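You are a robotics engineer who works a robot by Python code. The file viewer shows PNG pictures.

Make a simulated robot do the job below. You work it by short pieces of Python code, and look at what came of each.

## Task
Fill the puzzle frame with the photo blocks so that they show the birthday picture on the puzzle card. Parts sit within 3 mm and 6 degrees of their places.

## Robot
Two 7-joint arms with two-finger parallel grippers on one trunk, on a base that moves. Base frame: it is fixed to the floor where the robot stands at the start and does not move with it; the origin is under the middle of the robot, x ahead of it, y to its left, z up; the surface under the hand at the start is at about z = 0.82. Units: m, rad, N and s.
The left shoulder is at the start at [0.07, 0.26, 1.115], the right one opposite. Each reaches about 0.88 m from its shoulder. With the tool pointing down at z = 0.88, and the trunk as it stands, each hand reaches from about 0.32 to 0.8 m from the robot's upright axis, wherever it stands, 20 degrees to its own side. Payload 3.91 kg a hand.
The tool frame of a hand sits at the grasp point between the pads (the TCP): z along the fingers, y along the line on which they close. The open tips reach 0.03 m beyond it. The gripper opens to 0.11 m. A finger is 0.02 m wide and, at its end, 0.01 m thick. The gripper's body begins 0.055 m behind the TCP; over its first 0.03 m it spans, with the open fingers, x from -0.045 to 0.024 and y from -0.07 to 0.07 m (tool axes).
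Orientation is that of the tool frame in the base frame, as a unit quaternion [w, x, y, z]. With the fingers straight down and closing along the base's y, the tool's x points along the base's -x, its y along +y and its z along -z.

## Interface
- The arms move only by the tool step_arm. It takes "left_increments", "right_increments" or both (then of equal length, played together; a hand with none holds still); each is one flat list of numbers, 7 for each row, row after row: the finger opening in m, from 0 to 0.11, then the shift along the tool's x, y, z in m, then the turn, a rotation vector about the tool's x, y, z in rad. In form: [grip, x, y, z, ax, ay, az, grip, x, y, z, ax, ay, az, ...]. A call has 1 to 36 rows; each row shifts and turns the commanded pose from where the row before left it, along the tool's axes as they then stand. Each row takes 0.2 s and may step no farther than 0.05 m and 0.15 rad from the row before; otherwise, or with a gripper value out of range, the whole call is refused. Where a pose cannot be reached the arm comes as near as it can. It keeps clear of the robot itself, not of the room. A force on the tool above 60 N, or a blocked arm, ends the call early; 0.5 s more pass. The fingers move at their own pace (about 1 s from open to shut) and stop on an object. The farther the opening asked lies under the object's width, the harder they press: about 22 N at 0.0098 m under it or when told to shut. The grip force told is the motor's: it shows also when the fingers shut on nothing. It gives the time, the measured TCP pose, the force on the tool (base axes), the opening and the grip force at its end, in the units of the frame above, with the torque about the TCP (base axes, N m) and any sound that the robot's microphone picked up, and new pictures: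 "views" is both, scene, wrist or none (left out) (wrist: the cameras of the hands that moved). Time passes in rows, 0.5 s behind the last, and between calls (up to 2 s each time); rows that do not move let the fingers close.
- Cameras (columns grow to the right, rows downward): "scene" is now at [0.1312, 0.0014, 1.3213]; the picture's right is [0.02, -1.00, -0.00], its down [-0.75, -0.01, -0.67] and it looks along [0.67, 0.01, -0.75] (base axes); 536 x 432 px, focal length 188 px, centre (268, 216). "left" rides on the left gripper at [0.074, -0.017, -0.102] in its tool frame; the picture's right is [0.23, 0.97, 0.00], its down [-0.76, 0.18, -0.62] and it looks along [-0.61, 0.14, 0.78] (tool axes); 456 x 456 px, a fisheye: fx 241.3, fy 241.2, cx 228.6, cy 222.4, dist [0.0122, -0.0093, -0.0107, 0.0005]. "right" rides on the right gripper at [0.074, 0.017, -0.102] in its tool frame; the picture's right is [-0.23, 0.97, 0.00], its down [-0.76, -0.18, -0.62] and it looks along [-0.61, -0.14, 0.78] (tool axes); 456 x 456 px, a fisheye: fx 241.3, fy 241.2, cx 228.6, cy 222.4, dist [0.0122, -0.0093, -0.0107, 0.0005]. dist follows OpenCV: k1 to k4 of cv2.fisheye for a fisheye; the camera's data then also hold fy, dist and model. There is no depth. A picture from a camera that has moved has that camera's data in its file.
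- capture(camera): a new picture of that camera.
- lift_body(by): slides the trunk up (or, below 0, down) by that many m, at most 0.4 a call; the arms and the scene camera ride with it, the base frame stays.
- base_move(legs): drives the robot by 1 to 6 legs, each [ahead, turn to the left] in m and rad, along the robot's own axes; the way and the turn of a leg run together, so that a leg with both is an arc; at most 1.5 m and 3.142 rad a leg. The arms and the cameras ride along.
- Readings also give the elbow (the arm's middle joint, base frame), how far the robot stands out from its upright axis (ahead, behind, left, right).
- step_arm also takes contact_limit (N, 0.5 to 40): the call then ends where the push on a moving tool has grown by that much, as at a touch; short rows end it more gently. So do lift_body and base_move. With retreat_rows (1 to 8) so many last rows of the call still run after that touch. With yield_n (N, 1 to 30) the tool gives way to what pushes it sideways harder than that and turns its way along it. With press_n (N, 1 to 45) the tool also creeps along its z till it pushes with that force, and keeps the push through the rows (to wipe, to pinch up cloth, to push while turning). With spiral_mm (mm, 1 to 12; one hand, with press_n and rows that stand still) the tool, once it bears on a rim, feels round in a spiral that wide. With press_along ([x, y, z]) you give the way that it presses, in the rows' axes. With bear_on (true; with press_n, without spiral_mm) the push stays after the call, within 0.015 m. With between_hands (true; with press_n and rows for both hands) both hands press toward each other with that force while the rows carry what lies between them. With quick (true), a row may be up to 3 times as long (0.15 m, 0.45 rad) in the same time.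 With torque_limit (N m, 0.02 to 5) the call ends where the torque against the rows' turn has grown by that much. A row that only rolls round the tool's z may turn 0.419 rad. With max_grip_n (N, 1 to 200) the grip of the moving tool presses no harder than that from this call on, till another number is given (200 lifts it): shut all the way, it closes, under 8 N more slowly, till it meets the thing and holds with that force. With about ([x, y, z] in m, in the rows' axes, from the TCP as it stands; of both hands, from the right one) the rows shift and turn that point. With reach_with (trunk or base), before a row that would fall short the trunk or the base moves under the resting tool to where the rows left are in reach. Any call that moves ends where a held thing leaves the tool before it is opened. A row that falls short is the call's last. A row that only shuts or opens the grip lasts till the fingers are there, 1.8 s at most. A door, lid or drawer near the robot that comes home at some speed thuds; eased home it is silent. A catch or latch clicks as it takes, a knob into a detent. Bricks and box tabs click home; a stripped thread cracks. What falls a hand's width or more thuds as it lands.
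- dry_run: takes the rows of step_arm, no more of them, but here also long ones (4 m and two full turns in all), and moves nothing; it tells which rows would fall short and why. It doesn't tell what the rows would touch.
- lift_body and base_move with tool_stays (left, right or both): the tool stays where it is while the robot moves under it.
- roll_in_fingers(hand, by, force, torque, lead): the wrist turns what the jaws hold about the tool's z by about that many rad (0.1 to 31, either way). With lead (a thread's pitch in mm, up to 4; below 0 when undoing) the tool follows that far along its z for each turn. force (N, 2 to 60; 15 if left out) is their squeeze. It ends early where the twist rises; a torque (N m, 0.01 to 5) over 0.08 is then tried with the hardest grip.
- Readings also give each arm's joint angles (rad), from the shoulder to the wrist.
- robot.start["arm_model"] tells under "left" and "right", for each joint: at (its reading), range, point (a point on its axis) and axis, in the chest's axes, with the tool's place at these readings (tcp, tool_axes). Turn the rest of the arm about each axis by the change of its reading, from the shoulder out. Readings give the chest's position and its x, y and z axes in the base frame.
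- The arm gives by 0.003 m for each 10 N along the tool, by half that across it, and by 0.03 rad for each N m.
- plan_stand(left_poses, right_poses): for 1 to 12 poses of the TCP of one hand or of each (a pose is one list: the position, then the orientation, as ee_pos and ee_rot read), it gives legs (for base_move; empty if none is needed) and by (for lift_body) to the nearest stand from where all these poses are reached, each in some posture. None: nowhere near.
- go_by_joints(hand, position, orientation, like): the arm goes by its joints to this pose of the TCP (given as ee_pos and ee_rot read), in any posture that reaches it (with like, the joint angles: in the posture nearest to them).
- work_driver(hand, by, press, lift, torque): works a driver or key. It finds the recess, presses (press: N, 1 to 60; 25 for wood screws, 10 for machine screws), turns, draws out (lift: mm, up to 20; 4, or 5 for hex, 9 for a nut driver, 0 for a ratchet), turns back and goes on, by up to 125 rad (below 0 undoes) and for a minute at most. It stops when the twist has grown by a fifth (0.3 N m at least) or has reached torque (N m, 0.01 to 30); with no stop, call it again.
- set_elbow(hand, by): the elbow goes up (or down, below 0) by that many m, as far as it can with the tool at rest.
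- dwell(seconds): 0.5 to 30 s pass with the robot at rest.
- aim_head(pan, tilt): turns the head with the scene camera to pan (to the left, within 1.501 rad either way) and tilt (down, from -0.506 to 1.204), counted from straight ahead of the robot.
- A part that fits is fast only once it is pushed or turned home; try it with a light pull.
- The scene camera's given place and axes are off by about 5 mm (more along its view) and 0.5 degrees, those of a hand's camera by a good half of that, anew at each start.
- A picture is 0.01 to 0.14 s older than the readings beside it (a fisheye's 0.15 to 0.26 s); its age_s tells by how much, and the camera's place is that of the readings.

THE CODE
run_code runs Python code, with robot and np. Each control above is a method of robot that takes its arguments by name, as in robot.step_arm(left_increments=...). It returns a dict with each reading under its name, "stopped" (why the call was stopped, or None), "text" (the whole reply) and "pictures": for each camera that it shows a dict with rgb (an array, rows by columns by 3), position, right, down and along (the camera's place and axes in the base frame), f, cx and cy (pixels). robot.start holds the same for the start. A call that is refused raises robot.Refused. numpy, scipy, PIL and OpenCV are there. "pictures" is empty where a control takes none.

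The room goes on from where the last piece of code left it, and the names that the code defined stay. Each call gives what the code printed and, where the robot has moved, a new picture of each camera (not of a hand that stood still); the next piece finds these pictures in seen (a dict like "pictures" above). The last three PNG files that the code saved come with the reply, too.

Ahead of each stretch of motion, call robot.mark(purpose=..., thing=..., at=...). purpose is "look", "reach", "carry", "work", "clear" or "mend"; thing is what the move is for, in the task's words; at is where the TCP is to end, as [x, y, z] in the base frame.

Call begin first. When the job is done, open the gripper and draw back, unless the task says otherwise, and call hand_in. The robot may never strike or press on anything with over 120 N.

Request:
begin()

```text
The code runs in /workdir/runs/start0.
time: 0.0
left_ee_pos: [0.3794, 0.079, 1.0641]
left_ee_rot: [0.0, 0.0, 1.0, 0.0]
left_contact_force: [-0.1, -0.3, 0.5]
left_ft_torque: [-0.02, -0.01, -0.02]
left_grip_width: 0.11
left_grip_force: 0.0
left_joint angles: [2.149, 0.25, -1.473, 2.119, -1.459, 0.599, -2.78]
left_elbow: [0.3836, 0.3275, 1.3213]
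right_ee_pos: [0.5207, -0.2997, 1.1645]
right_ee_rot: [0.0, 0.0, 1.0, 0.0]
right_contact_force: [0.4, 0.1, 0.7]
right_ft_torque: [0.02, -0.01, 0.0]
right_grip_width: 0.1098
right_grip_force: 0.1
right_joint angles: [2.543, 0.415, -2.309, 1.491, -1.459, 0.869, 2.356]
right_elbow: [0.2859, -0.3936, 1.3964]
trunk travel left (down, up): [-0.625, 0.315]
robot x, y, heading: [0.001, 0.0006, 0.001]
stands out: [0.575, 0.284, 0.39, 0.475]
chest position: [0.0003, 0.0001, 1.1145]
chest axes: [[1.0, 0.0, -0.0002], [0.0, 1.0, 0.0001], [0.0002, -0.0001, 1.0]]
head pan, tilt: [0.017, 0.841]
at 0 s; pictures: scene, right, left
```

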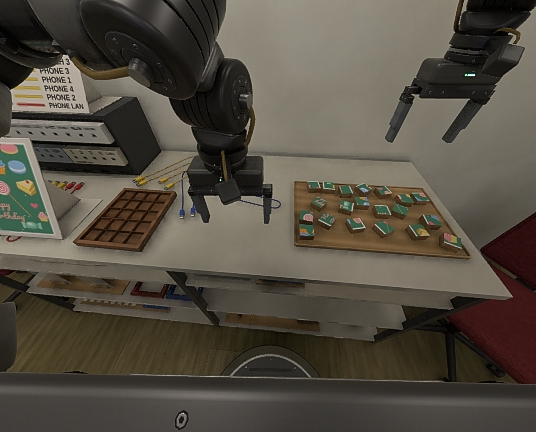

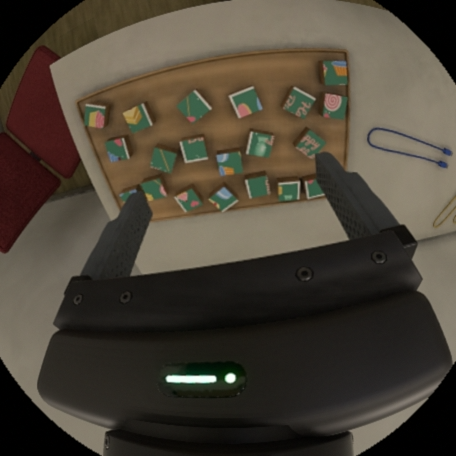

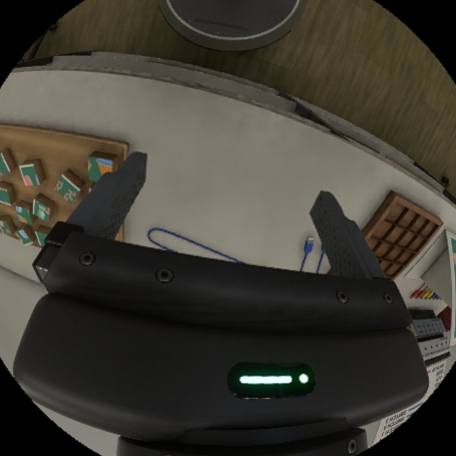

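```python
from PIL import Image
import cv2, os
print(robot.start.keys())
P=robot.start['pictures']
for k,v in P.items():
    print(k,{a:b for a,b in v.items() if a!='rgb'})
def save(img,name,box=None,s=3):
    im=Image.fromarray(np.asarray(img).astype(np.uint8))
    if box: im=im.crop(box)
    im=im.resize((int(im.width*s),int(im.height*s)),Image.LANCZOS)
    im.save(name)
save(P['scene']['rgb'],'s0.png',None,3)
save(P['right']['rgb'],'r0.png',(60,30,380,240),4)
save(P['scene']['rgb'],'s1.png',(0,120,200,270),7)
print(robot.start['arm_model'])
print(os.getcwd())
```

```text
dict_keys(['stopped', 'text', 'time', 'left_ee_pos', 'left_ee_rot', 'left_contact_force', 'left_ft_torque', 'left_grip_width', 'left_grip_force', 'left_joint angles', 'left_elbow', 'right_ee_pos', 'right_ee_rot', 'right_contact_force', 'right_ft_torque', 'right_grip_width', 'right_grip_force', 'right_joint angles', 'right_elbow', 'trunk travel left (down, up)', 'robot x, y, heading', 'stands out', 'chest position', 'chest axes', 'head pan, tilt', 'pictures', 'arm_model'])
scene {'position': array([0.1312, 0.0014, 1.3213]), 'right': array([ 1.810e-02, -9.998e-01, -1.000e-04]), 'down': array([-0.7457, -0.0134, -0.6662]), 'along': array([ 0.6661,  0.0121, -0.7458]), 'f': 188.3, 'cx': 268.0, 'cy': 216.0, 'age_s': 0.018}
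right {'position': array([ 0.4484, -0.2824,  1.2648]), 'right': array([ 2.272e-01,  9.738e-01, -6.000e-04]), 'down': array([ 0.7629, -0.1775,  0.6216]), 'along': array([ 0.6053, -0.1416, -0.7833]), 'f': 241.3, 'cx': 228.6, 'cy': 222.4, 'fy': 241.2, 'dist': array([ 0.0122, -0.0093, -0.0107,  0.0005]), 'model': 'fisheye', 'age_s': 0.177}
left {'position': array([0.3039, 0.0609, 1.1662]), 'right': array([-2.271e-01,  9.739e-01, -9.000e-04]), 'down': array([0.7615, 0.1782, 0.6232]), 'along': array([ 0.6071,  0.1408, -0.7821]), 'f': 241.3, 'cx': 228.6, 'cy': 222.4, 'fy': 241.2, 'dist': array([ 0.0122, -0.0093, -0.0107,  0.0005]), 'model': 'fisheye', 'age_s': 0.179}
{'left': {'at': [2.14833, 0.24976, -1.47253, 2.11953, -1.45997, 0.59952, -2.77996], 'range': [[-1.15192, 2.96706], [-0.40143, 2.56563], [-2.56563, 2.56563], [0.03491, 2.51327], [-1.46608, 1.46608], [-2.00713, 2.00713], [-3.00197, 3.00197]], 'point': [[0.0698, 0.1879, 0.0001], [0.0698, 0.2602, 0.0001], [0.162, 0.2883, 0.0601], [0.3817, 0.3238, 0.207], [0.3376, 0.0939, 0.2033], [0.3785, 0.0785, 0.1393], [0.3785, 0.0784, 0.0843]], 'axis': [[0.0, -1.0, 0.0001], [-0.5461, 0.0001, 0.8377], [-0.8118, -0.2472, -0.5291], [0.5637, -0.095, -0.8205], [-0.7721, 0.292, -0.5644], [0.3538, 0.9353, -0.0001], [-0.0002, 0.0001, 1.0]], 'slides': [False, False, False, False, False, False, False], 'tcp': [0.3786, 0.0784, -0.0507], 'tool_axes': [[-1.0, 0.0, -0.0002], [0.0, 1.0, -0.0001], [0.0002, -0.0001, -1.0]]}, 'right': {'at': [2.54312, 0.41556, -2.30907, 1.49069, -1.45997, 0.86952, 2.3555], 'range': [[-1.15192, 2.96706], [-0.40143, 2.56563], [-2.56563, 2.56563], [0.03491, 2.51327], [-1.46608, 1.46608], [-2.00713, 2.00713], [-3.00197, 3.00197]], 'point': [[0.0698, -0.1877, 0.0001], [0.0698, -0.2601, 0.0001], [0.1283, -0.3059, 0.0859],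 [0.2873, -0.3918, 0.282], [0.4785, -0.257, 0.2892], [0.5204, -0.2989, 0.2391], [0.5204, -0.2989, 0.1841]], 'axis': [[0.0, -1.0, 0.0001], [0.8262, 0.0, -0.5633], [0.5154, -0.4036, 0.756], [-0.458, 0.6158, 0.6411], [0.4557, -0.4566, 0.7641], [0.7079, 0.7063, -0.0001], [0.0, -0.0002, -1.0]], 'slides': [False, False, False, False, False, False, False], 'tcp': [0.5204, -0.2989, 0.0491], 'tool_axes': [[-1.0, 0.0005, 0.0], [0.0005, 1.0, -0.0002], [0.0, -0.0002, -1.0]]}}
/workdir/runs/start0
at 0 s; pictures: s0.png, r0.png, s1.png
```

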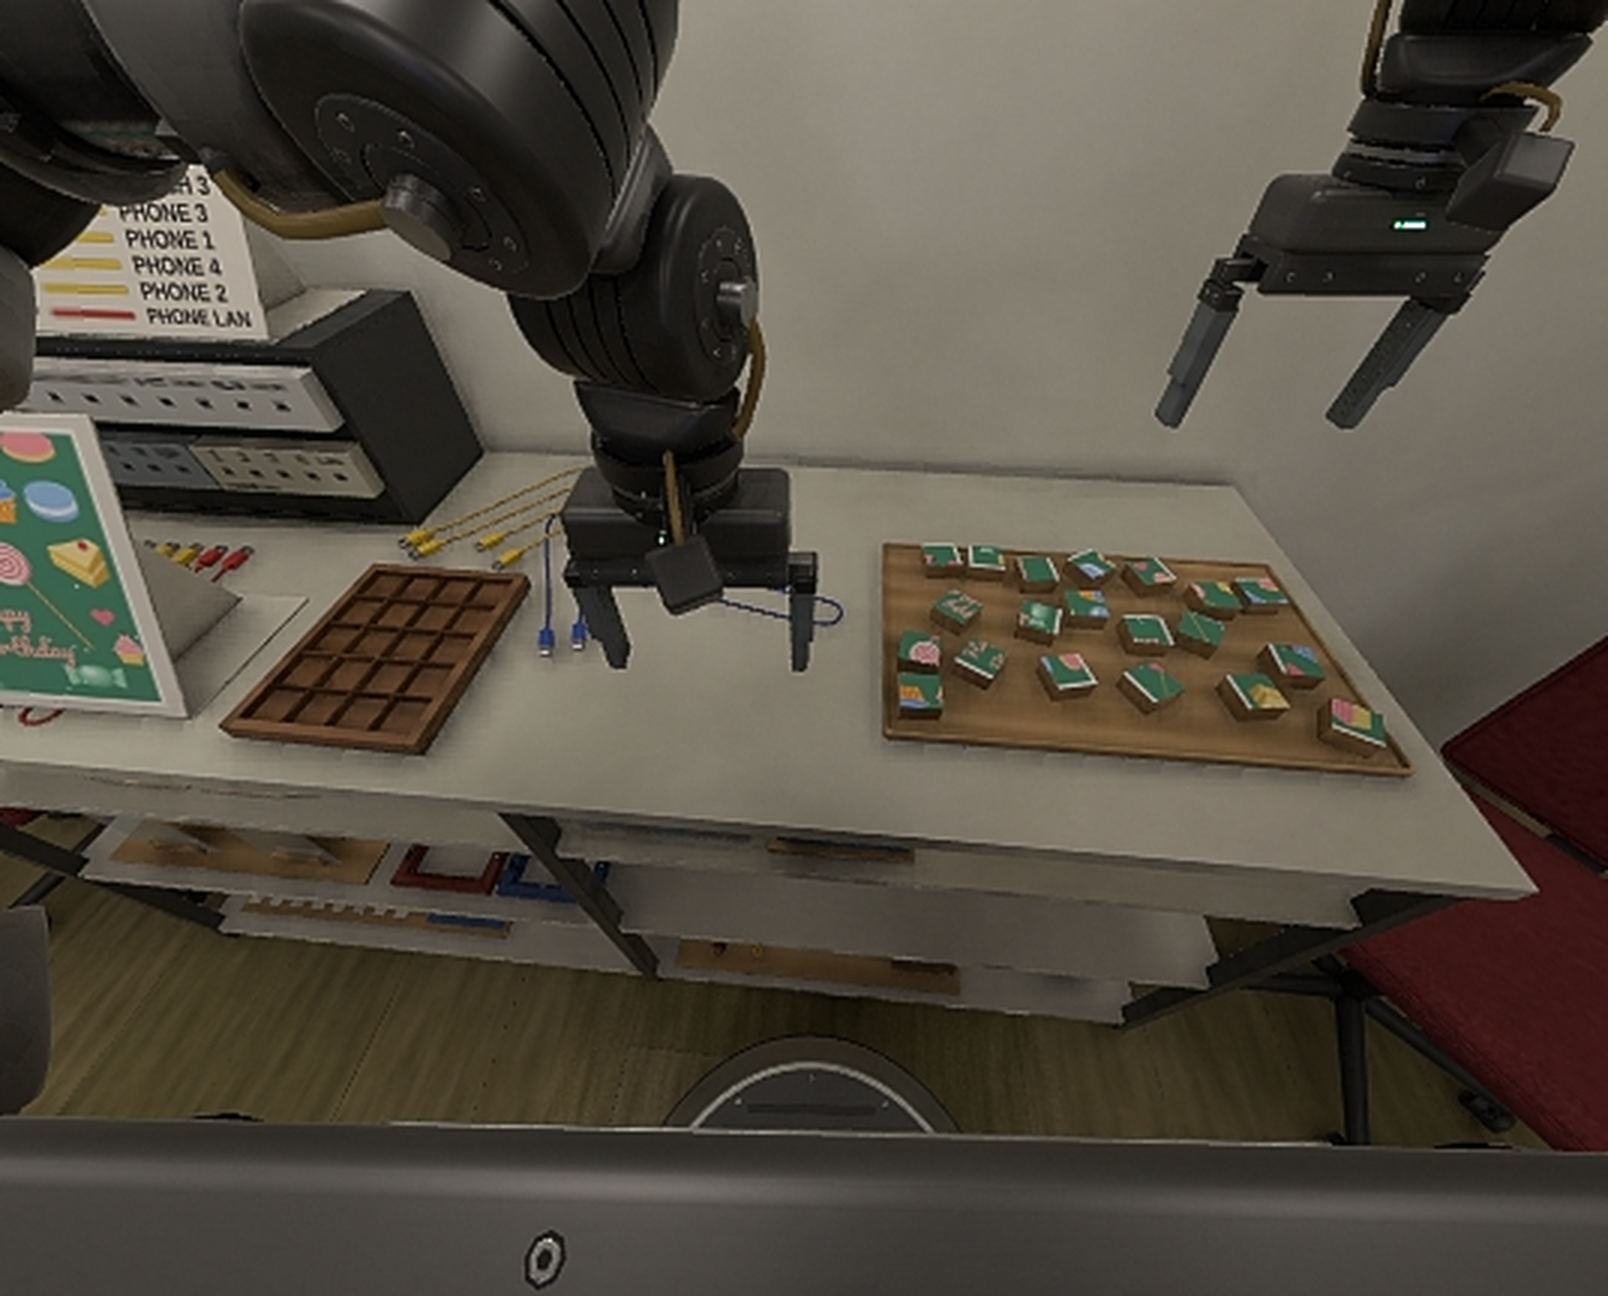

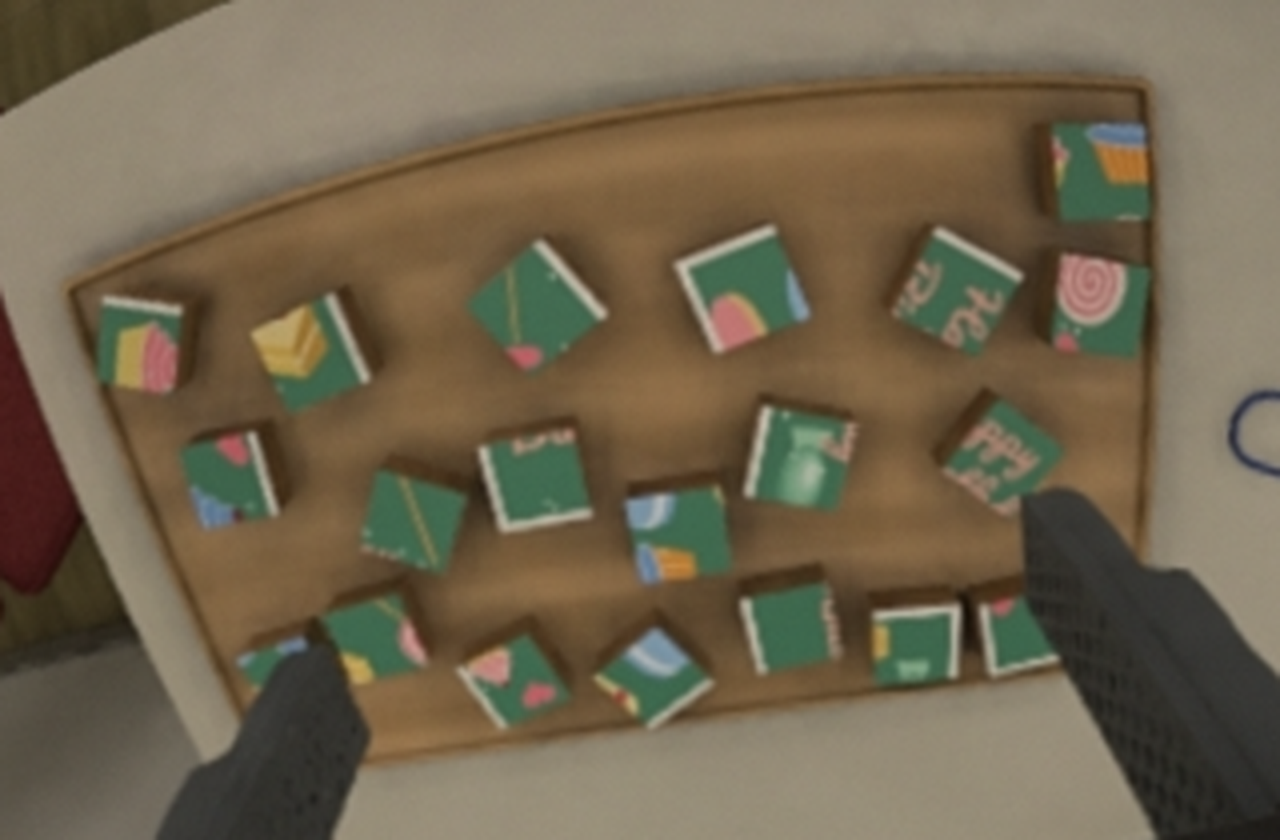

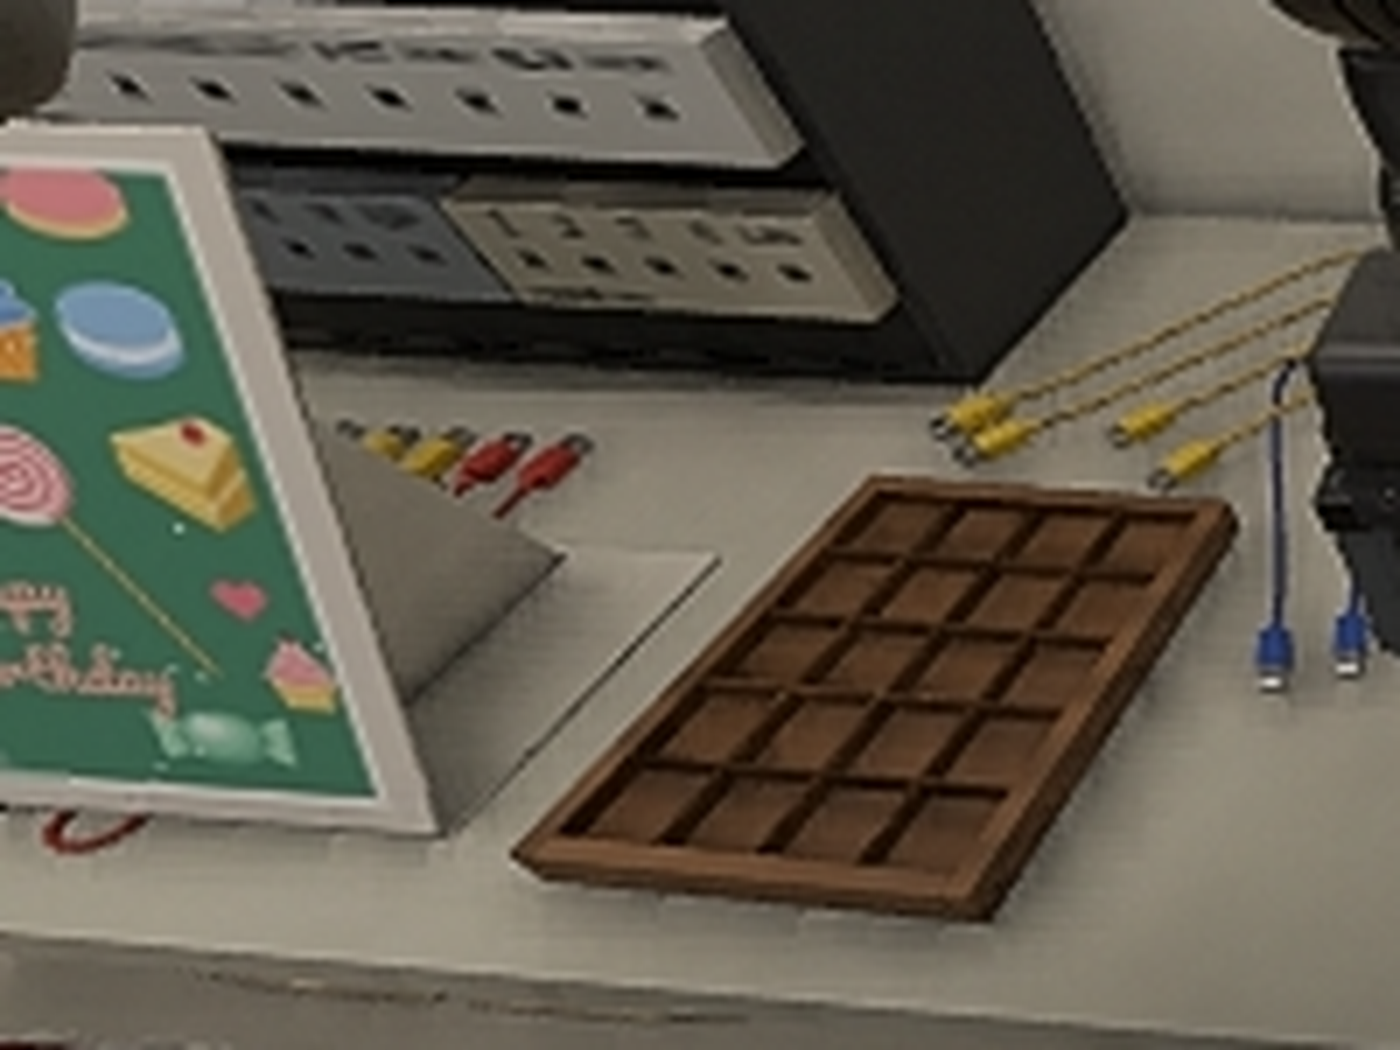

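```python
from scipy.spatial.transform import Rotation as Rot
from scipy import ndimage, optimize
def camR(c):
    R=np.stack([c['right'],c['down'],c['along']],1).astype(float)
    u,s,vt=np.linalg.svd(R); return u@vt
def proj(c,X):
    X=np.asarray(X,float); q=(X-np.asarray(c['position']))@camR(c)
    if c.get('model')=='fisheye':
        r=np.hypot(q[...,0],q[...,1])+1e-12; th=np.arctan2(r,q[...,2]); k=c['dist']
        td=th*(1+k[0]*th**2+k[1]*th**4+k[2]*th**6+k[3]*th**8)
        return np.stack([c['cx']+c['f']*td*q[...,0]/r,c['cy']+c['fy']*td*q[...,1]/r],-1)
    z=np.maximum(q[...,2],1e-6)
    return np.stack([c['cx']+c['f']*q[...,0]/z,c['cy']+c['f']*q[...,1]/z],-1)
def ray(c,uv):
    uv=np.asarray(uv,float)
    x=(uv[...,0]-c['cx'])/c['f']; y=(uv[...,1]-c['cy'])/c.get('fy',c['f'])
    if c.get('model')=='fisheye':
        td=np.hypot(x,y)+1e-12; th=td.copy(); k=c['dist']
        for i in range(12): th=td/(1+k[0]*th**2+k[1]*th**4+k[2]*th**6+k[3]*th**8)
        d=np.stack([np.sin(th)*x/td,np.sin(th)*y/td,np.cos(th)],-1)
    else:
        d=np.stack([x,y,np.ones_like(x)],-1); d/=np.linalg.norm(d,axis=-1,keepdims=True)
    return d@camR(c).T
def hit(c,uv,z):
    d=ray(c,uv); p=np.asarray(c['position']); t=(z-p[2])/d[...,2]
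    return p+d*t[...,None]
def ortho(c,xr,yr,z,res=0.0005):
    # picture up = +x, picture right = -y
    xs=np.arange(xr[1],xr[0],-res); ys=np.arange(yr[1],yr[0],-res)
    X=np.stack(np.broadcast_arrays(xs[:,None],ys[None,:],z),-1)
    uv=proj(c,X).astype(np.float32)
    return cv2.remap(np.ascontiguousarray(c['rgb']),uv[...,0],uv[...,1],cv2.INTER_CUBIC)
def grid(im,xr,yr,res,step=0.05):
    im=im.copy()
    for x in np.arange(np.ceil(xr[0]/step)*step,xr[1],step):
        r=int(round((xr[1]-x)/res)); cv2.line(im,(0,r),(12,r),(255,255,0),1); cv2.putText(im,'%.2f'%x,(14,r+4),0,0.4,(255,255,0),1)
    for y in np.arange(np.ceil(yr[0]/step)*step,yr[1],step):
        r=int(round((yr[1]-y)/res)); cv2.line(im,(r,0),(r,12),(255,255,0),1); cv2.putText(im,'%.2f'%y,(r-16,24),0,0.4,(255,255,0),1)
    return im
xr,yr=(0.3,0.9),(-0.75,0.9)
save(grid(ortho(P['scene'],xr,yr,0.82,0.001),xr,yr,0.001),'o0.png',None,1)
xr,yr=(0.35,0.8),(-0.65,-0.0)
save(grid(ortho(P['right'],xr,yr,0.85,0.0005),xr,yr,0.0005),'o1.png',None,1)
robot.mark(purpose='look',thing='puzzle card',at=[0.3794,0.079,1.0641])
r=robot.aim_head(pan=0.95,tilt=0.6)
print(r['text'])
S1=r['pictures']['scene']
save(S1['rgb'],'s2.png',None,3)
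```

```text
time: 1.6
left_ee_pos: [0.3794, 0.079, 1.0641]
left_ee_rot: [0.0, 0.0, 1.0, 0.0]
left_contact_force: [0.5, 0.5, 0.6]
left_ft_torque: [-0.02, 0.01, 0.01]
left_grip_width: 0.11
left_grip_force: 0.1
left_joint angles: [2.149, 0.25, -1.473, 2.119, -1.459, 0.599, -2.78]
left_elbow: [0.3836, 0.3275, 1.3213]
right_ee_pos: [0.5207, -0.2997, 1.1645]
right_ee_rot: [0.0, 0.0, 1.0, 0.0]
right_contact_force: [-0.4, 0.1, 1.4]
right_ft_torque: [-0.01, 0.02, -0.02]
right_grip_width: 0.1098
right_grip_force: 0.0
right_joint angles: [2.543, 0.415, -2.309, 1.491, -1.459, 0.869, 2.356]
right_elbow: [0.2859, -0.3936, 1.3964]
trunk travel left (down, up): [-0.625, 0.315]
robot x, y, heading: [0.001, 0.0006, 0.001]
stands out: [0.575, 0.284, 0.39, 0.475]
chest position: [0.0003, 0.0001, 1.1145]
chest axes: [[1.0, 0.0, -0.0002], [0.0, 1.0, 0.0001], [0.0002, -0.0001, 1.0]]
head pan, tilt: [0.948, 0.6]
at 2 s; pictures: scene, o0.png, o1.png, s2.png
```

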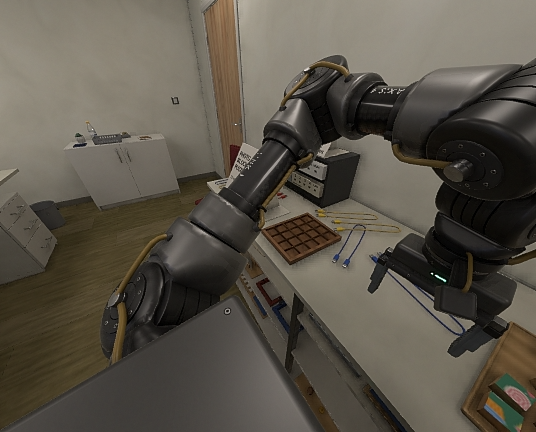

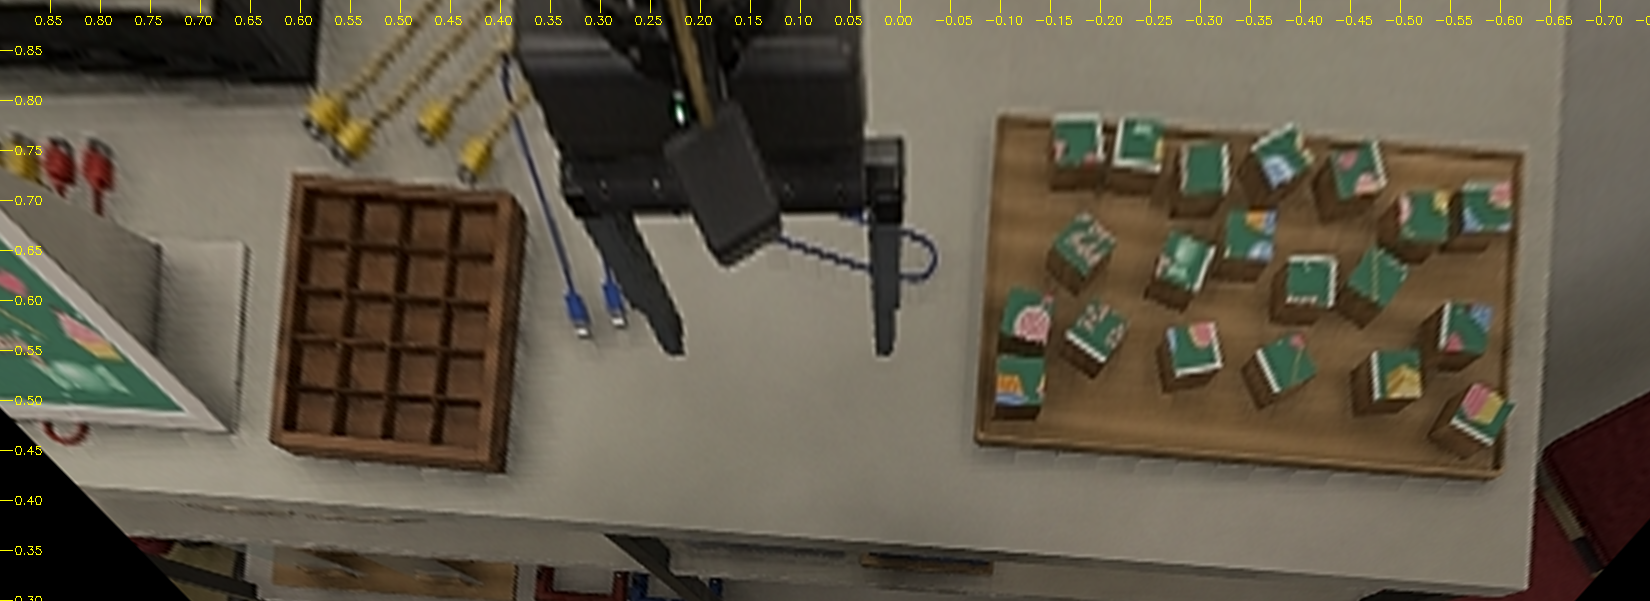

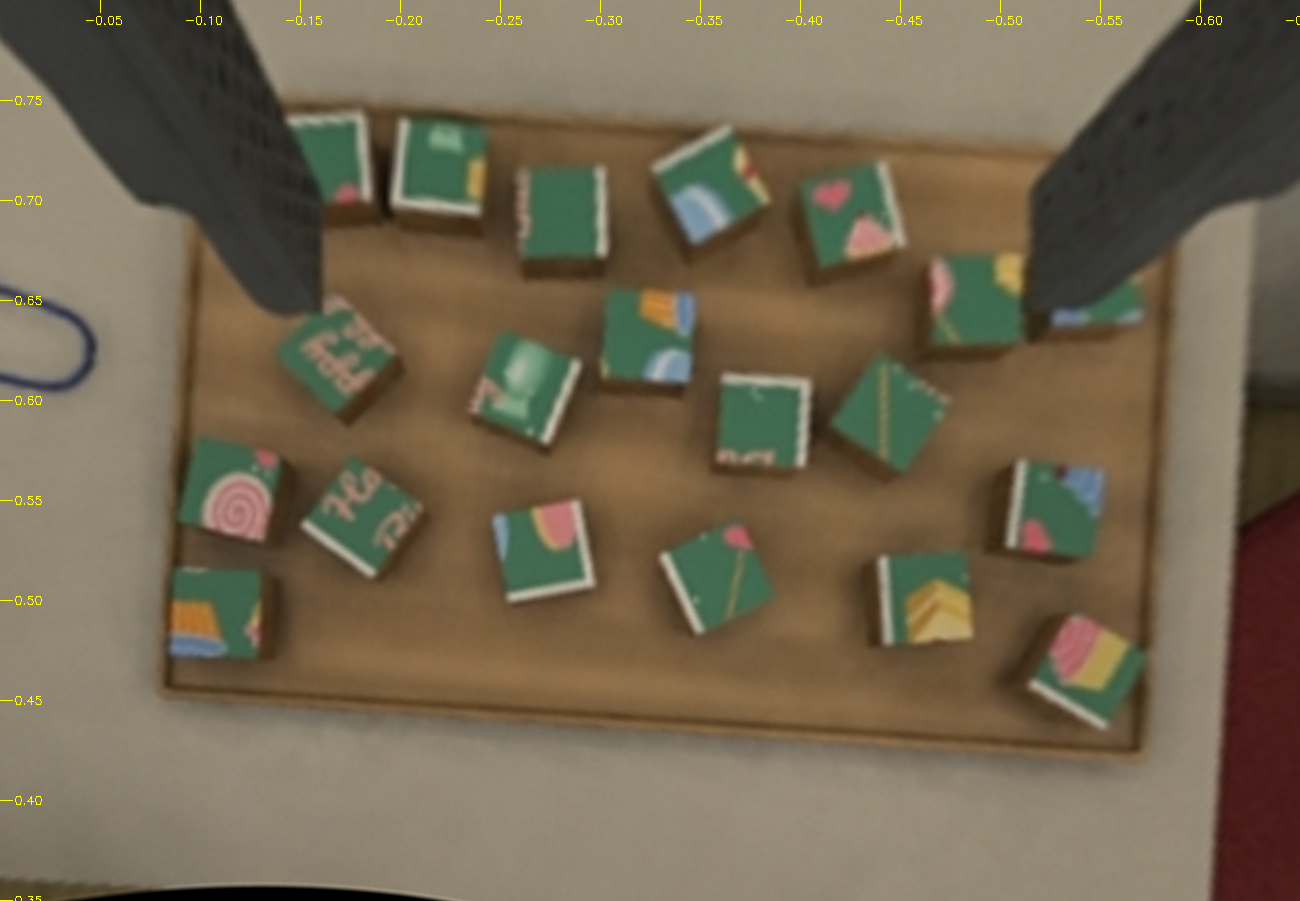

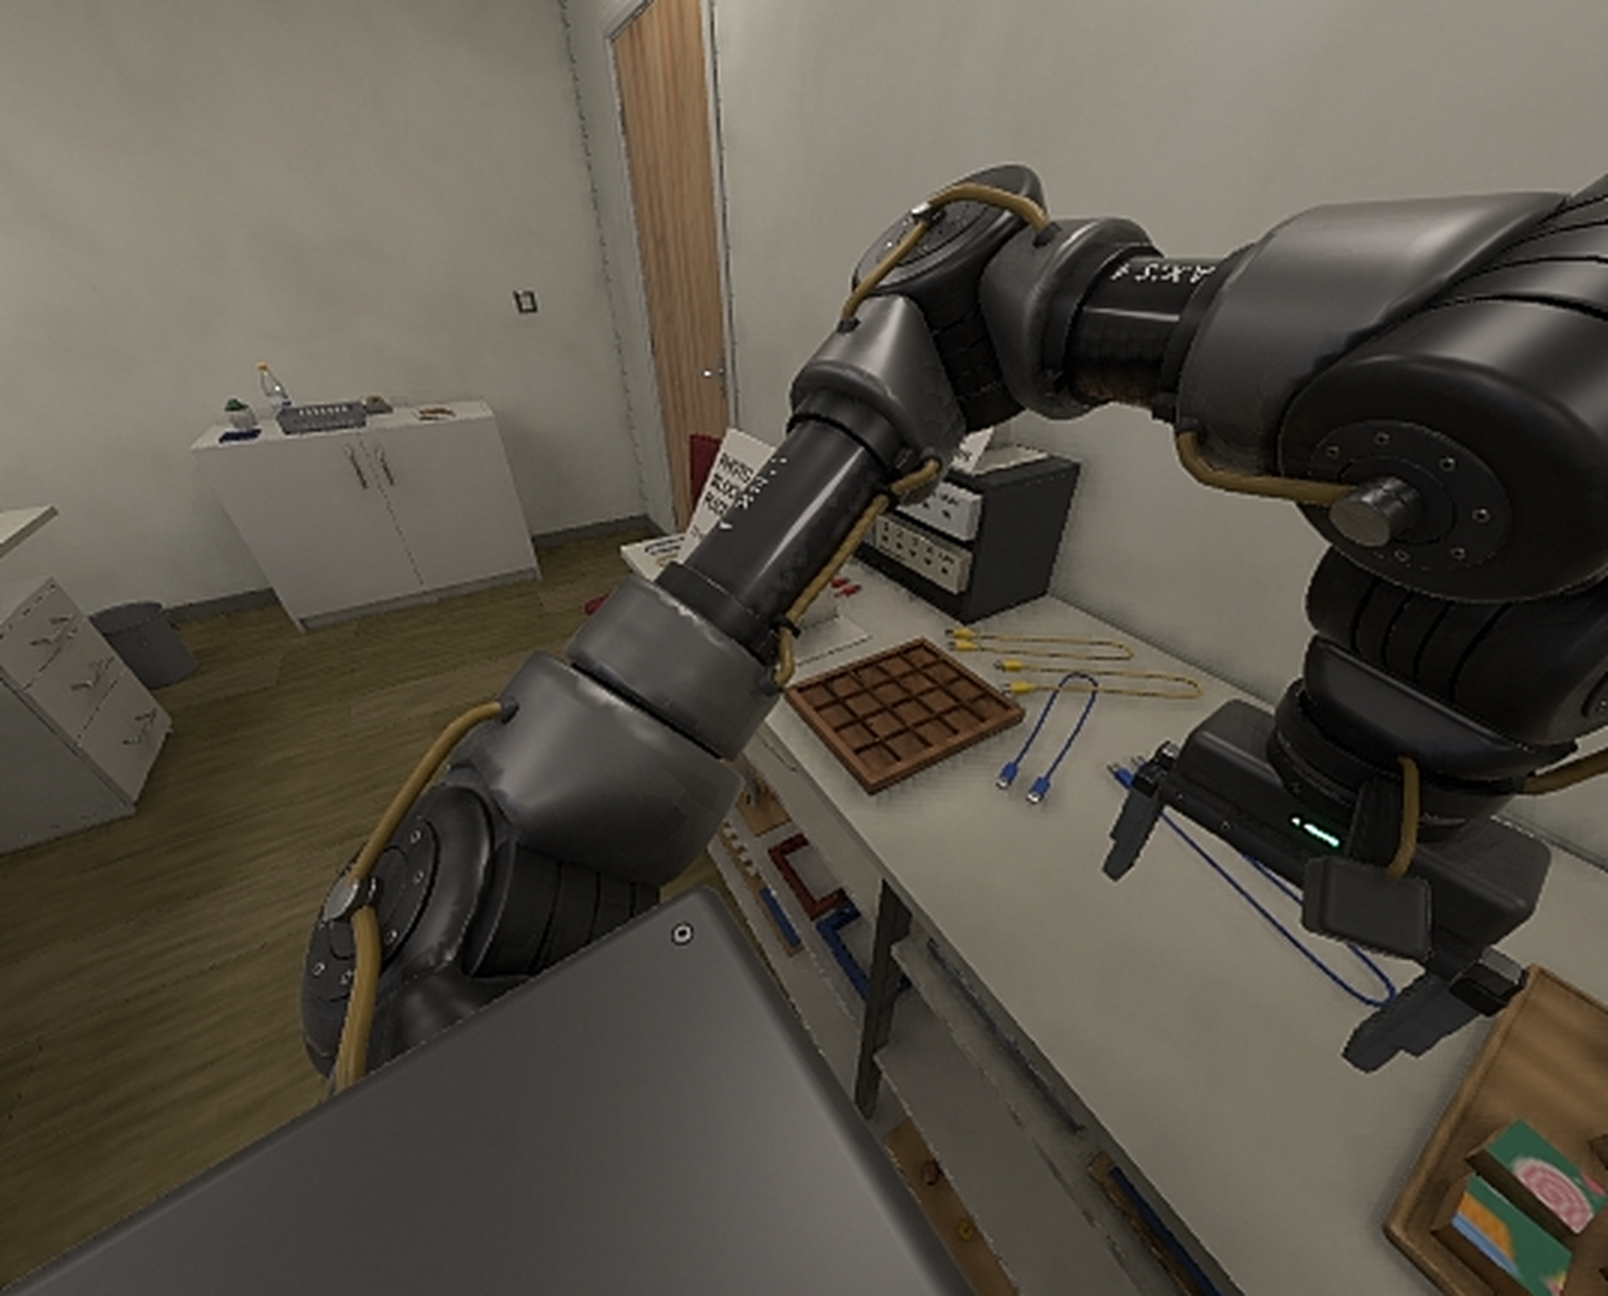

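```python
import time
print({a:b for a,b in S1.items() if a!='rgb'})
def quat_yaw(a):
    # a: yaw of the hand about base z, 0 = start orientation (camera on the -x side)
    R=Rot.from_euler('z',a)*Rot.from_quat([0,1,0,0]); q=R.as_quat(); return [q[3],q[0],q[1],q[2]]
pts=[(0.68,0.57),(0.67,0.42),(0.48,0.585),(0.47,0.43),(0.665,-0.55),(0.465,-0.545),(0.72,-0.16),(0.49,-0.11)]
for hand in ['right','left']:
  for yaw in (0,1.0,-1.0):
    poses=[[x,y,0.88]+quat_yaw(yaw) for x,y in pts]
    try:
        r=robot.plan_stand(**{hand+'_poses':poses}); print(hand,yaw,r['text'])
    except Exception as e: print(hand,yaw,e)
sc=P['scene']
for uv in [(270,345),(222,375),(318,377),(245,352),(295,352)]:
    print(uv,[hit(sc,uv,z).round(3).tolist() for z in (0.2,0.3,0.35)])
xr,yr=(-0.1,0.9),(-0.9,0.9)
save(grid(ortho(P['scene'],xr,yr,0.0,0.0015),xr,yr,0.0015,0.1),'o0.png',None,1)
save(P['left']['rgb'],'l0.png',None,3)
```

```text
{'position': array([0.1035, 0.0741, 1.3421]), 'right': array([ 8.124e-01, -5.831e-01, -2.000e-04]), 'down': array([-0.3297, -0.4592, -0.8249]), 'along': array([ 0.4809,  0.6702, -0.5653]), 'f': 188.3, 'cx': 268.0, 'cy': 216.0, 'age_s': 0.043}
right 0 legs: None
by: None
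right 1.0 legs: None
by: None
right -1.0 legs: None
by: None
left 0 legs: None
by: None
left 1.0 legs: None
by: None
left -1.0 legs: None
by: None
(270, 345) [[0.276, -0.006, 0.2], [0.263, -0.005, 0.3], [0.257, -0.005, 0.35]]
(222, 375) [[0.159, 0.211, 0.2], [0.156, 0.193, 0.3], [0.155, 0.183, 0.35]]
(318, 377) [[0.16, -0.224, 0.2], [0.157, -0.204, 0.3], [0.156, -0.194, 0.35]]
(245, 352) [[0.246, 0.115, 0.2], [0.236, 0.105, 0.3], [0.23, 0.1, 0.35]]
(295, 352) [[0.25, -0.127, 0.2], [0.239, -0.116, 0.3], [0.234, -0.11, 0.35]]
at 2 s; pictures: scene, o0.png, l0.png
```

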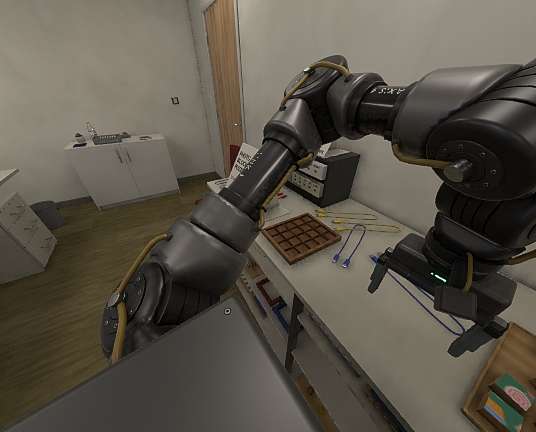

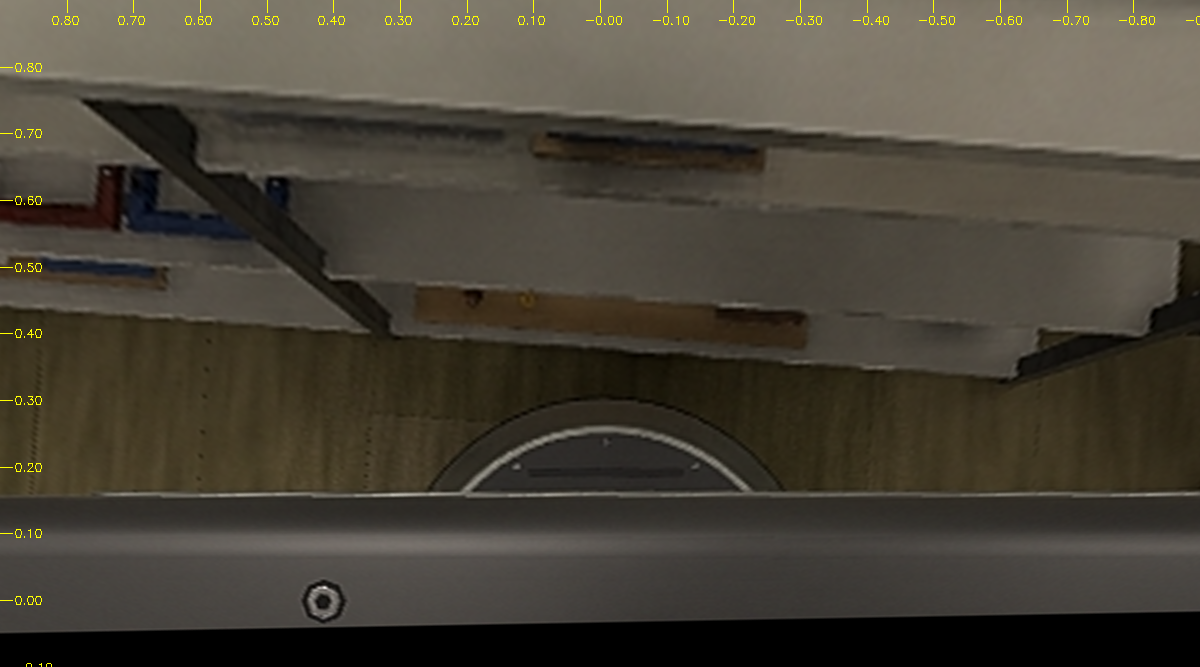

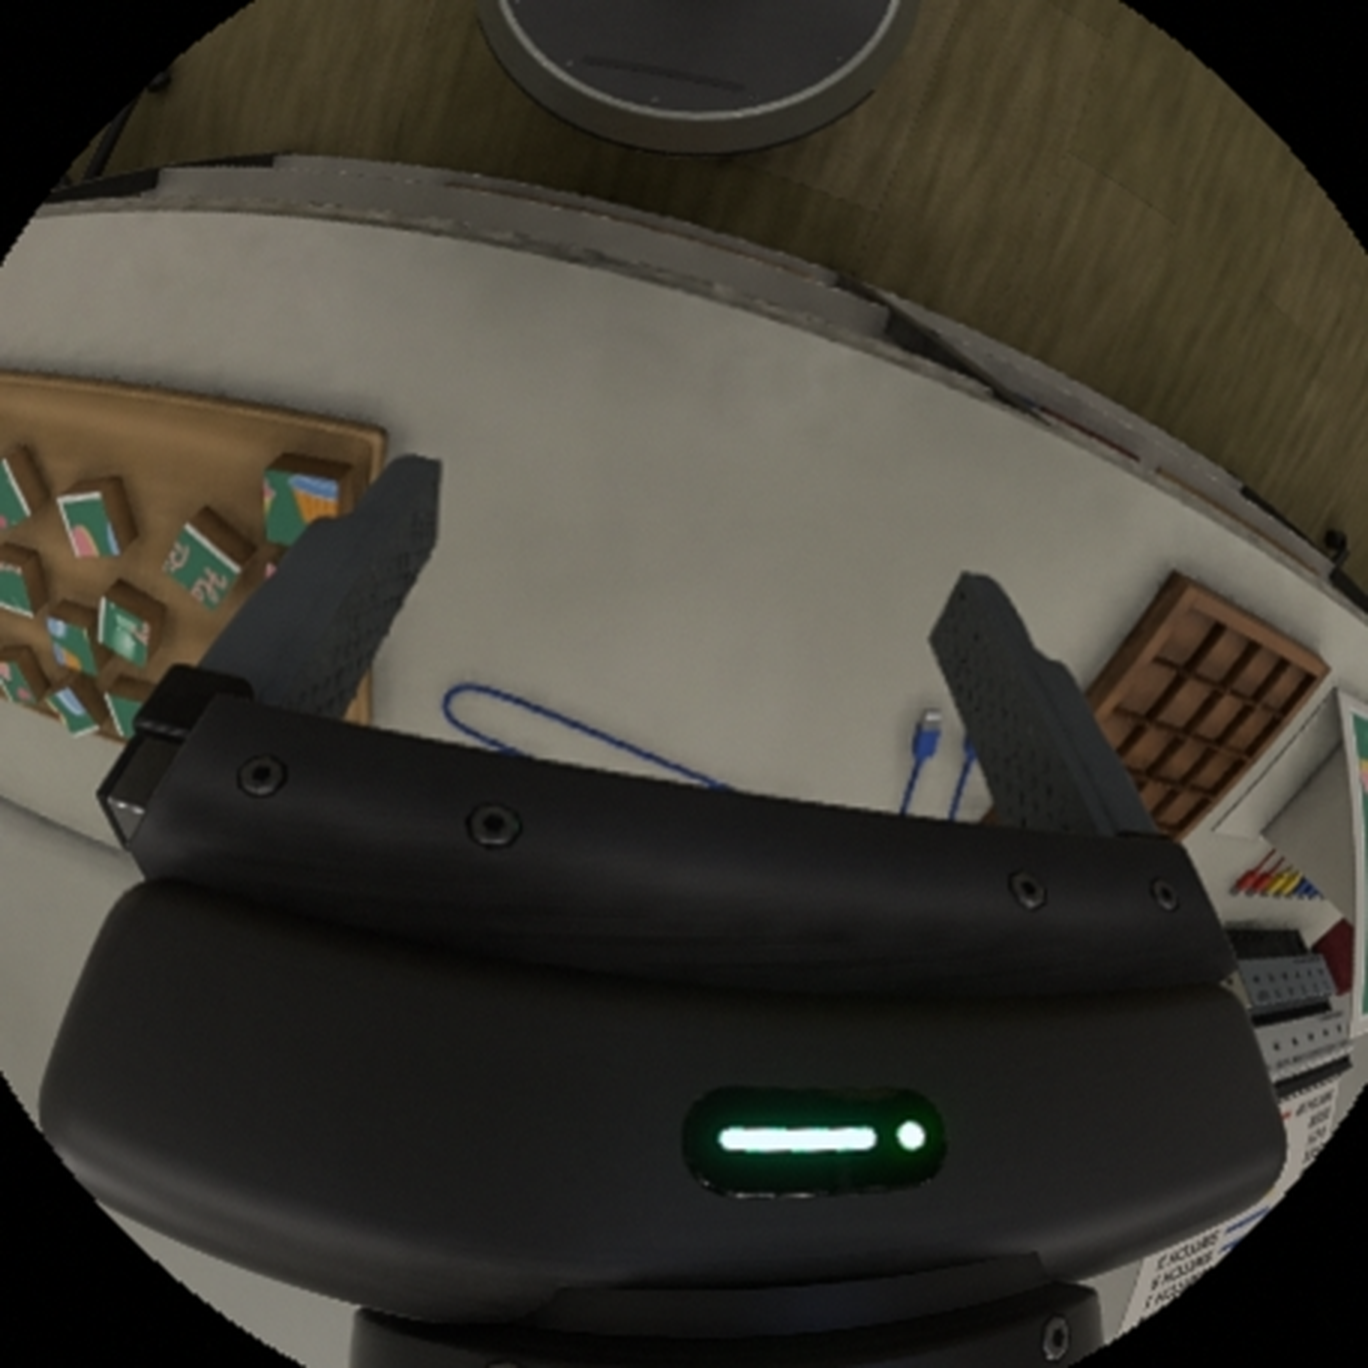

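```python
AM=robot.start['arm_model']
def rodr(a,t):
    a=np.asarray(a,float); a=a/np.linalg.norm(a); K=np.array([[0,-a[2],a[1]],[a[2],0,-a[0]],[-a[1],a[0],0]])
    return np.eye(3)+np.sin(t)*K+(1-np.cos(t))*K@K
def fk(hand,q,full=False):
    m=AM[hand]; R=np.eye(3); t=np.zeros(3); pts=[];axs=[]
    for i in range(7):
        p=np.array(m['point'][i]); a=np.array(m['axis'][i])
        pts.append(R@p+t); axs.append(R@a)
        Ri=rodr(a,q[i]-m['at'][i]); t=t+R@(p-Ri@p); R=R@Ri
    pos=R@np.array(m['tcp'])+t; Rt=R@np.array(m['tool_axes']).T
    if full: return pos,Rt,np.array(pts),np.array(axs)
    return pos,Rt
np.set_printoptions(precision=4,suppress=True,linewidth=170)
for h in ['left','right']:
    pos,Rt,pts_,axs=fk(h,np.zeros(7),True)
    print(h,pos,'\n',Rt,'\n',np.hstack([pts_,axs]))
def Ryaw(a): return Rot.from_euler('z',a).as_matrix()@np.diag([-1.,1,-1])
def ik(hand,pos,Rt,q0,it=60,margin=0.02):
    rg=np.array(AM[hand]['range']); lo=rg[:,0]+margin; hi=rg[:,1]-margin
    q=np.clip(np.array(q0,float),lo,hi)
    for i in range(it):
        p,R,pts,axs=fk(hand,q,True)
        e=np.concatenate([pos-p,0.3*Rot.from_matrix(Rt@R.T).as_rotvec()])
        if np.linalg.norm(e)<2e-4: break
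        J=np.vstack([np.cross(axs,p-pts).T,0.3*axs.T])
        free=np.ones(7,bool)
        for k in range(3):
            Jf=J*free; dq=Jf.T@np.linalg.solve(Jf@Jf.T+1e-4*np.eye(6),e)
            bad=((q<=lo+1e-9)&(dq<0))|((q>=hi-1e-9)&(dq>0))
            if not bad.any(): break
            free&=~bad
        n=np.abs(dq).max()
        if n>0.3: dq*=0.3/n
        q=np.clip(q+dq,lo,hi)
    return q,np.linalg.norm(e)
# reach radius from the shoulder with the tool down, per direction
for zc in (-0.30,-0.24,-0.19,-0.14):
    out=[]
    q=np.array(AM['right']['at'])
    for ang in [60,40,20,0,-30,-60,-90,-110,-130,-150]:
        best=0
        for rr in np.arange(0.5,0.76,0.01):
            pos=np.array([0.07+rr*np.cos(np.radians(ang)),-0.26+rr*np.sin(np.radians(ang)),zc])
            ok=False
            for yaw in (0,1.57,-1.57,3.14):
                q1,e=ik('right',pos,Ryaw(np.radians(ang)+yaw),q)
                if e<5e-4: ok=True; break
            if ok:
                best=rr
                if rr<0.505: q=q1
            elif best>0: break
        out.append((ang,round(best,2)))
    print(zc,out)
```

```text
left [ 0.07    0.2602 -0.8778] 
 [[-1.      0.0003  0.    ]
 [ 0.0003  1.     -0.0001]
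 [-0.     -0.0001 -1.    ]] 
 [[ 0.0698  0.1879  0.0001  0.     -1.      0.0001]
 [ 0.0698  0.2602  0.0001  1.      0.      0.0002]
 [ 0.0697  0.2602 -0.1134 -0.0001  0.0001  1.    ]
 [ 0.1009  0.2602 -0.3783 -0.0002 -1.      0.0001]
 [ 0.0699  0.2602 -0.6103  1.     -0.0003  0.    ]
 [ 0.0699  0.2601 -0.6878 -0.0003 -1.      0.0001]
 [ 0.0699  0.2602 -0.7428 -0.      0.0001  1.    ]]
right [ 0.0698 -0.2602 -0.8778] 
 [[-1.      0.0001 -0.0001]
 [ 0.0001  1.      0.    ]
 [ 0.0001  0.     -1.    ]] 
 [[ 0.0698 -0.1877  0.0001  0.     -1.      0.0001]
 [ 0.0698 -0.2601  0.0001 -1.      0.0001 -0.0001]
 [ 0.0698 -0.2601 -0.1134  0.0001 -0.0001 -1.    ]
 [ 0.1009 -0.2601 -0.3782  0.     -1.     -0.    ]
 [ 0.0698 -0.2601 -0.6102 -1.     -0.      0.0001]
 [ 0.0698 -0.2602 -0.6878 -0.     -1.      0.    ]
 [ 0.0698 -0.2602 -0.7428 -0.0001  0.     -1.    ]]
-0.3 [(60, 0), (40, np.float64(0.58)), (20, np.float64(0.68)), (0, np.float64(0.66)), (-30, np.float64(0.66)), (-60, np.float64(0.68)), (-90, np.float64(0.68)), (-110, np.float64(0.68)), (-130, np.float64(0.66)), (-150, np.float64(0.62))]
-0.24 [(60, 0), (40, np.float64(0.58)), (20, np.float64(0.65)), (0, np.float64(0.64)), (-30, np.float64(0.64)), (-60, np.float64(0.63)), (-90, np.float64(0.68)), (-110, np.float64(0.67)), (-130, np.float64(0.65)), (-150, 0)]
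-0.19 [(60, 0), (40, np.float64(0.58)), (20, np.float64(0.64)), (0, np.float64(0.63)), (-30, np.float64(0.62)), (-60, 0), (-90, np.float64(0.69)), (-110, np.float64(0.68)), (-130, np.float64(0.66)), (-150, 0)]
-0.14 [(60, 0), (40, np.float64(0.58)), (20, np.float64(0.63)), (0, np.float64(0.62)), (-30, np.float64(0.61)), (-60, 0), (-90, np.float64(0.66)), (-110, np.float64(0.68)), (-130, np.float64(0.66)), (-150, 0)]
at 2 s; pictures: none, as the robot has not moved
```

```python
def q2R(q): return Rot.from_quat([q[1],q[2],q[3],q[0]]).as_matrix()
def rows_from(p0,R0,poses,grips):
    rows=[];p=np.array(p0,float);R=np.array(R0)
    for (p1,R1),g in zip(poses,grips):
        rows+= [float(g)]+list(R.T@(np.array(p1)-p))+list(Rot.from_matrix(R.T@R1).as_rotvec())
        p=np.array(p1,float);R=R1
    return [float(v) for v in rows]
p0=np.array(robot.start['right_ee_pos']);R0=q2R(robot.start['right_ee_rot'])
def shp(ang,rr,z): return np.array([0.07+rr*np.cos(np.radians(ang)),-0.26+rr*np.sin(np.radians(ang)),z])
for ang in [30,10,-20,-50,-80,-110,-140]:
    poses=[(shp(-5,0.45,0.92),Ryaw(0))]
    for a in np.linspace(-5,ang,4)[1:]: poses.append((shp(a,0.45,0.92),Ryaw(np.radians(a)*0.7)))
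    for rr in (0.5,0.55,0.58,0.6,0.62,0.64,0.66,0.68): poses.append((shp(ang,rr,0.88),Ryaw(np.radians(ang)*0.7)))
    r=robot.dry_run(right_increments=rows_from(p0,R0,poses,[0.06]*len(poses)))
    print(ang,r['text'][:700]); 
print(r.keys())
```

```text
30 right hand would fall short: row 10, 11, 12 (row 10: joint 2 at its end (1 is at the shoulder); short by 0.008 m and 0.0 rad; no clear posture reaches the last pose from here; it does with the base 0.1 m ahead and 0.0 to the left; it does with the tool turned by [0.087, -0.244, 0.0] rad about the base axes; with reach_with the robot looks for a place from which the rows are in reach)
10 right hand would fall short: row 11, 12 (row 11: joint 3 at its end (1 is at the shoulder); short by 0.017 m and 0.0 rad; another posture of the arm reaches the last pose; with reach_with the robot looks for a place from which the rows are in reach)
-20 right hand would fall short: row 11, 12 (row 11: joint 3 at its end (1 is at the shoulder); short by 0.02 m and 0.0 rad; another posture of the arm reaches the last pose; with reach_with the robot looks for a place from which the rows are in reach)
-50 right hand would fall short: row 4, 5, 10, 11, 12 (row 4: joint 3, 5 at its end (1 is at the shoulder); short by 0.051 m and 0.087 rad; another posture of the arm reaches the last pose; with reach_with the robot looks for a place from which the rows are in reach)
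-80 right hand would fall short: row 3, 4, 5, 6, 7, 8, 9, 10, 11, 12 (row 3: joint 3, 5 at its end (1 is at the shoulder); short by 0.093 m and 0.14 rad; another posture of the arm reaches the last pose; with reach_with the robot looks for a place from which the rows are in reach)
-110 right hand would fall short: row 3, 4, 5, 6, 7, 8, 9, 10, 11, 12 (row 3: joint 3, 5 at its end (1 is at the shoulder); short by 0.245 m and 0.384 rad; another posture of the arm reaches the last pose; with reach_with the robot looks for a place from which the rows are in reach)
-140 right hand would fall short: row 2, 3, 4, 5, 6, 7, 8, 9, 10, 11, 12 (row 2: joint 3, 5 at its end (1 is at the shoulder); short by 0.061 m and 0.105 rad; another posture of the arm reaches the last pose; with reach_with the robot looks for a place from which the rows are in reach)
dict_keys(['stopped', 'text', 'right hand would fall short', 'pictures'])
at 2 s; pictures: scene
```

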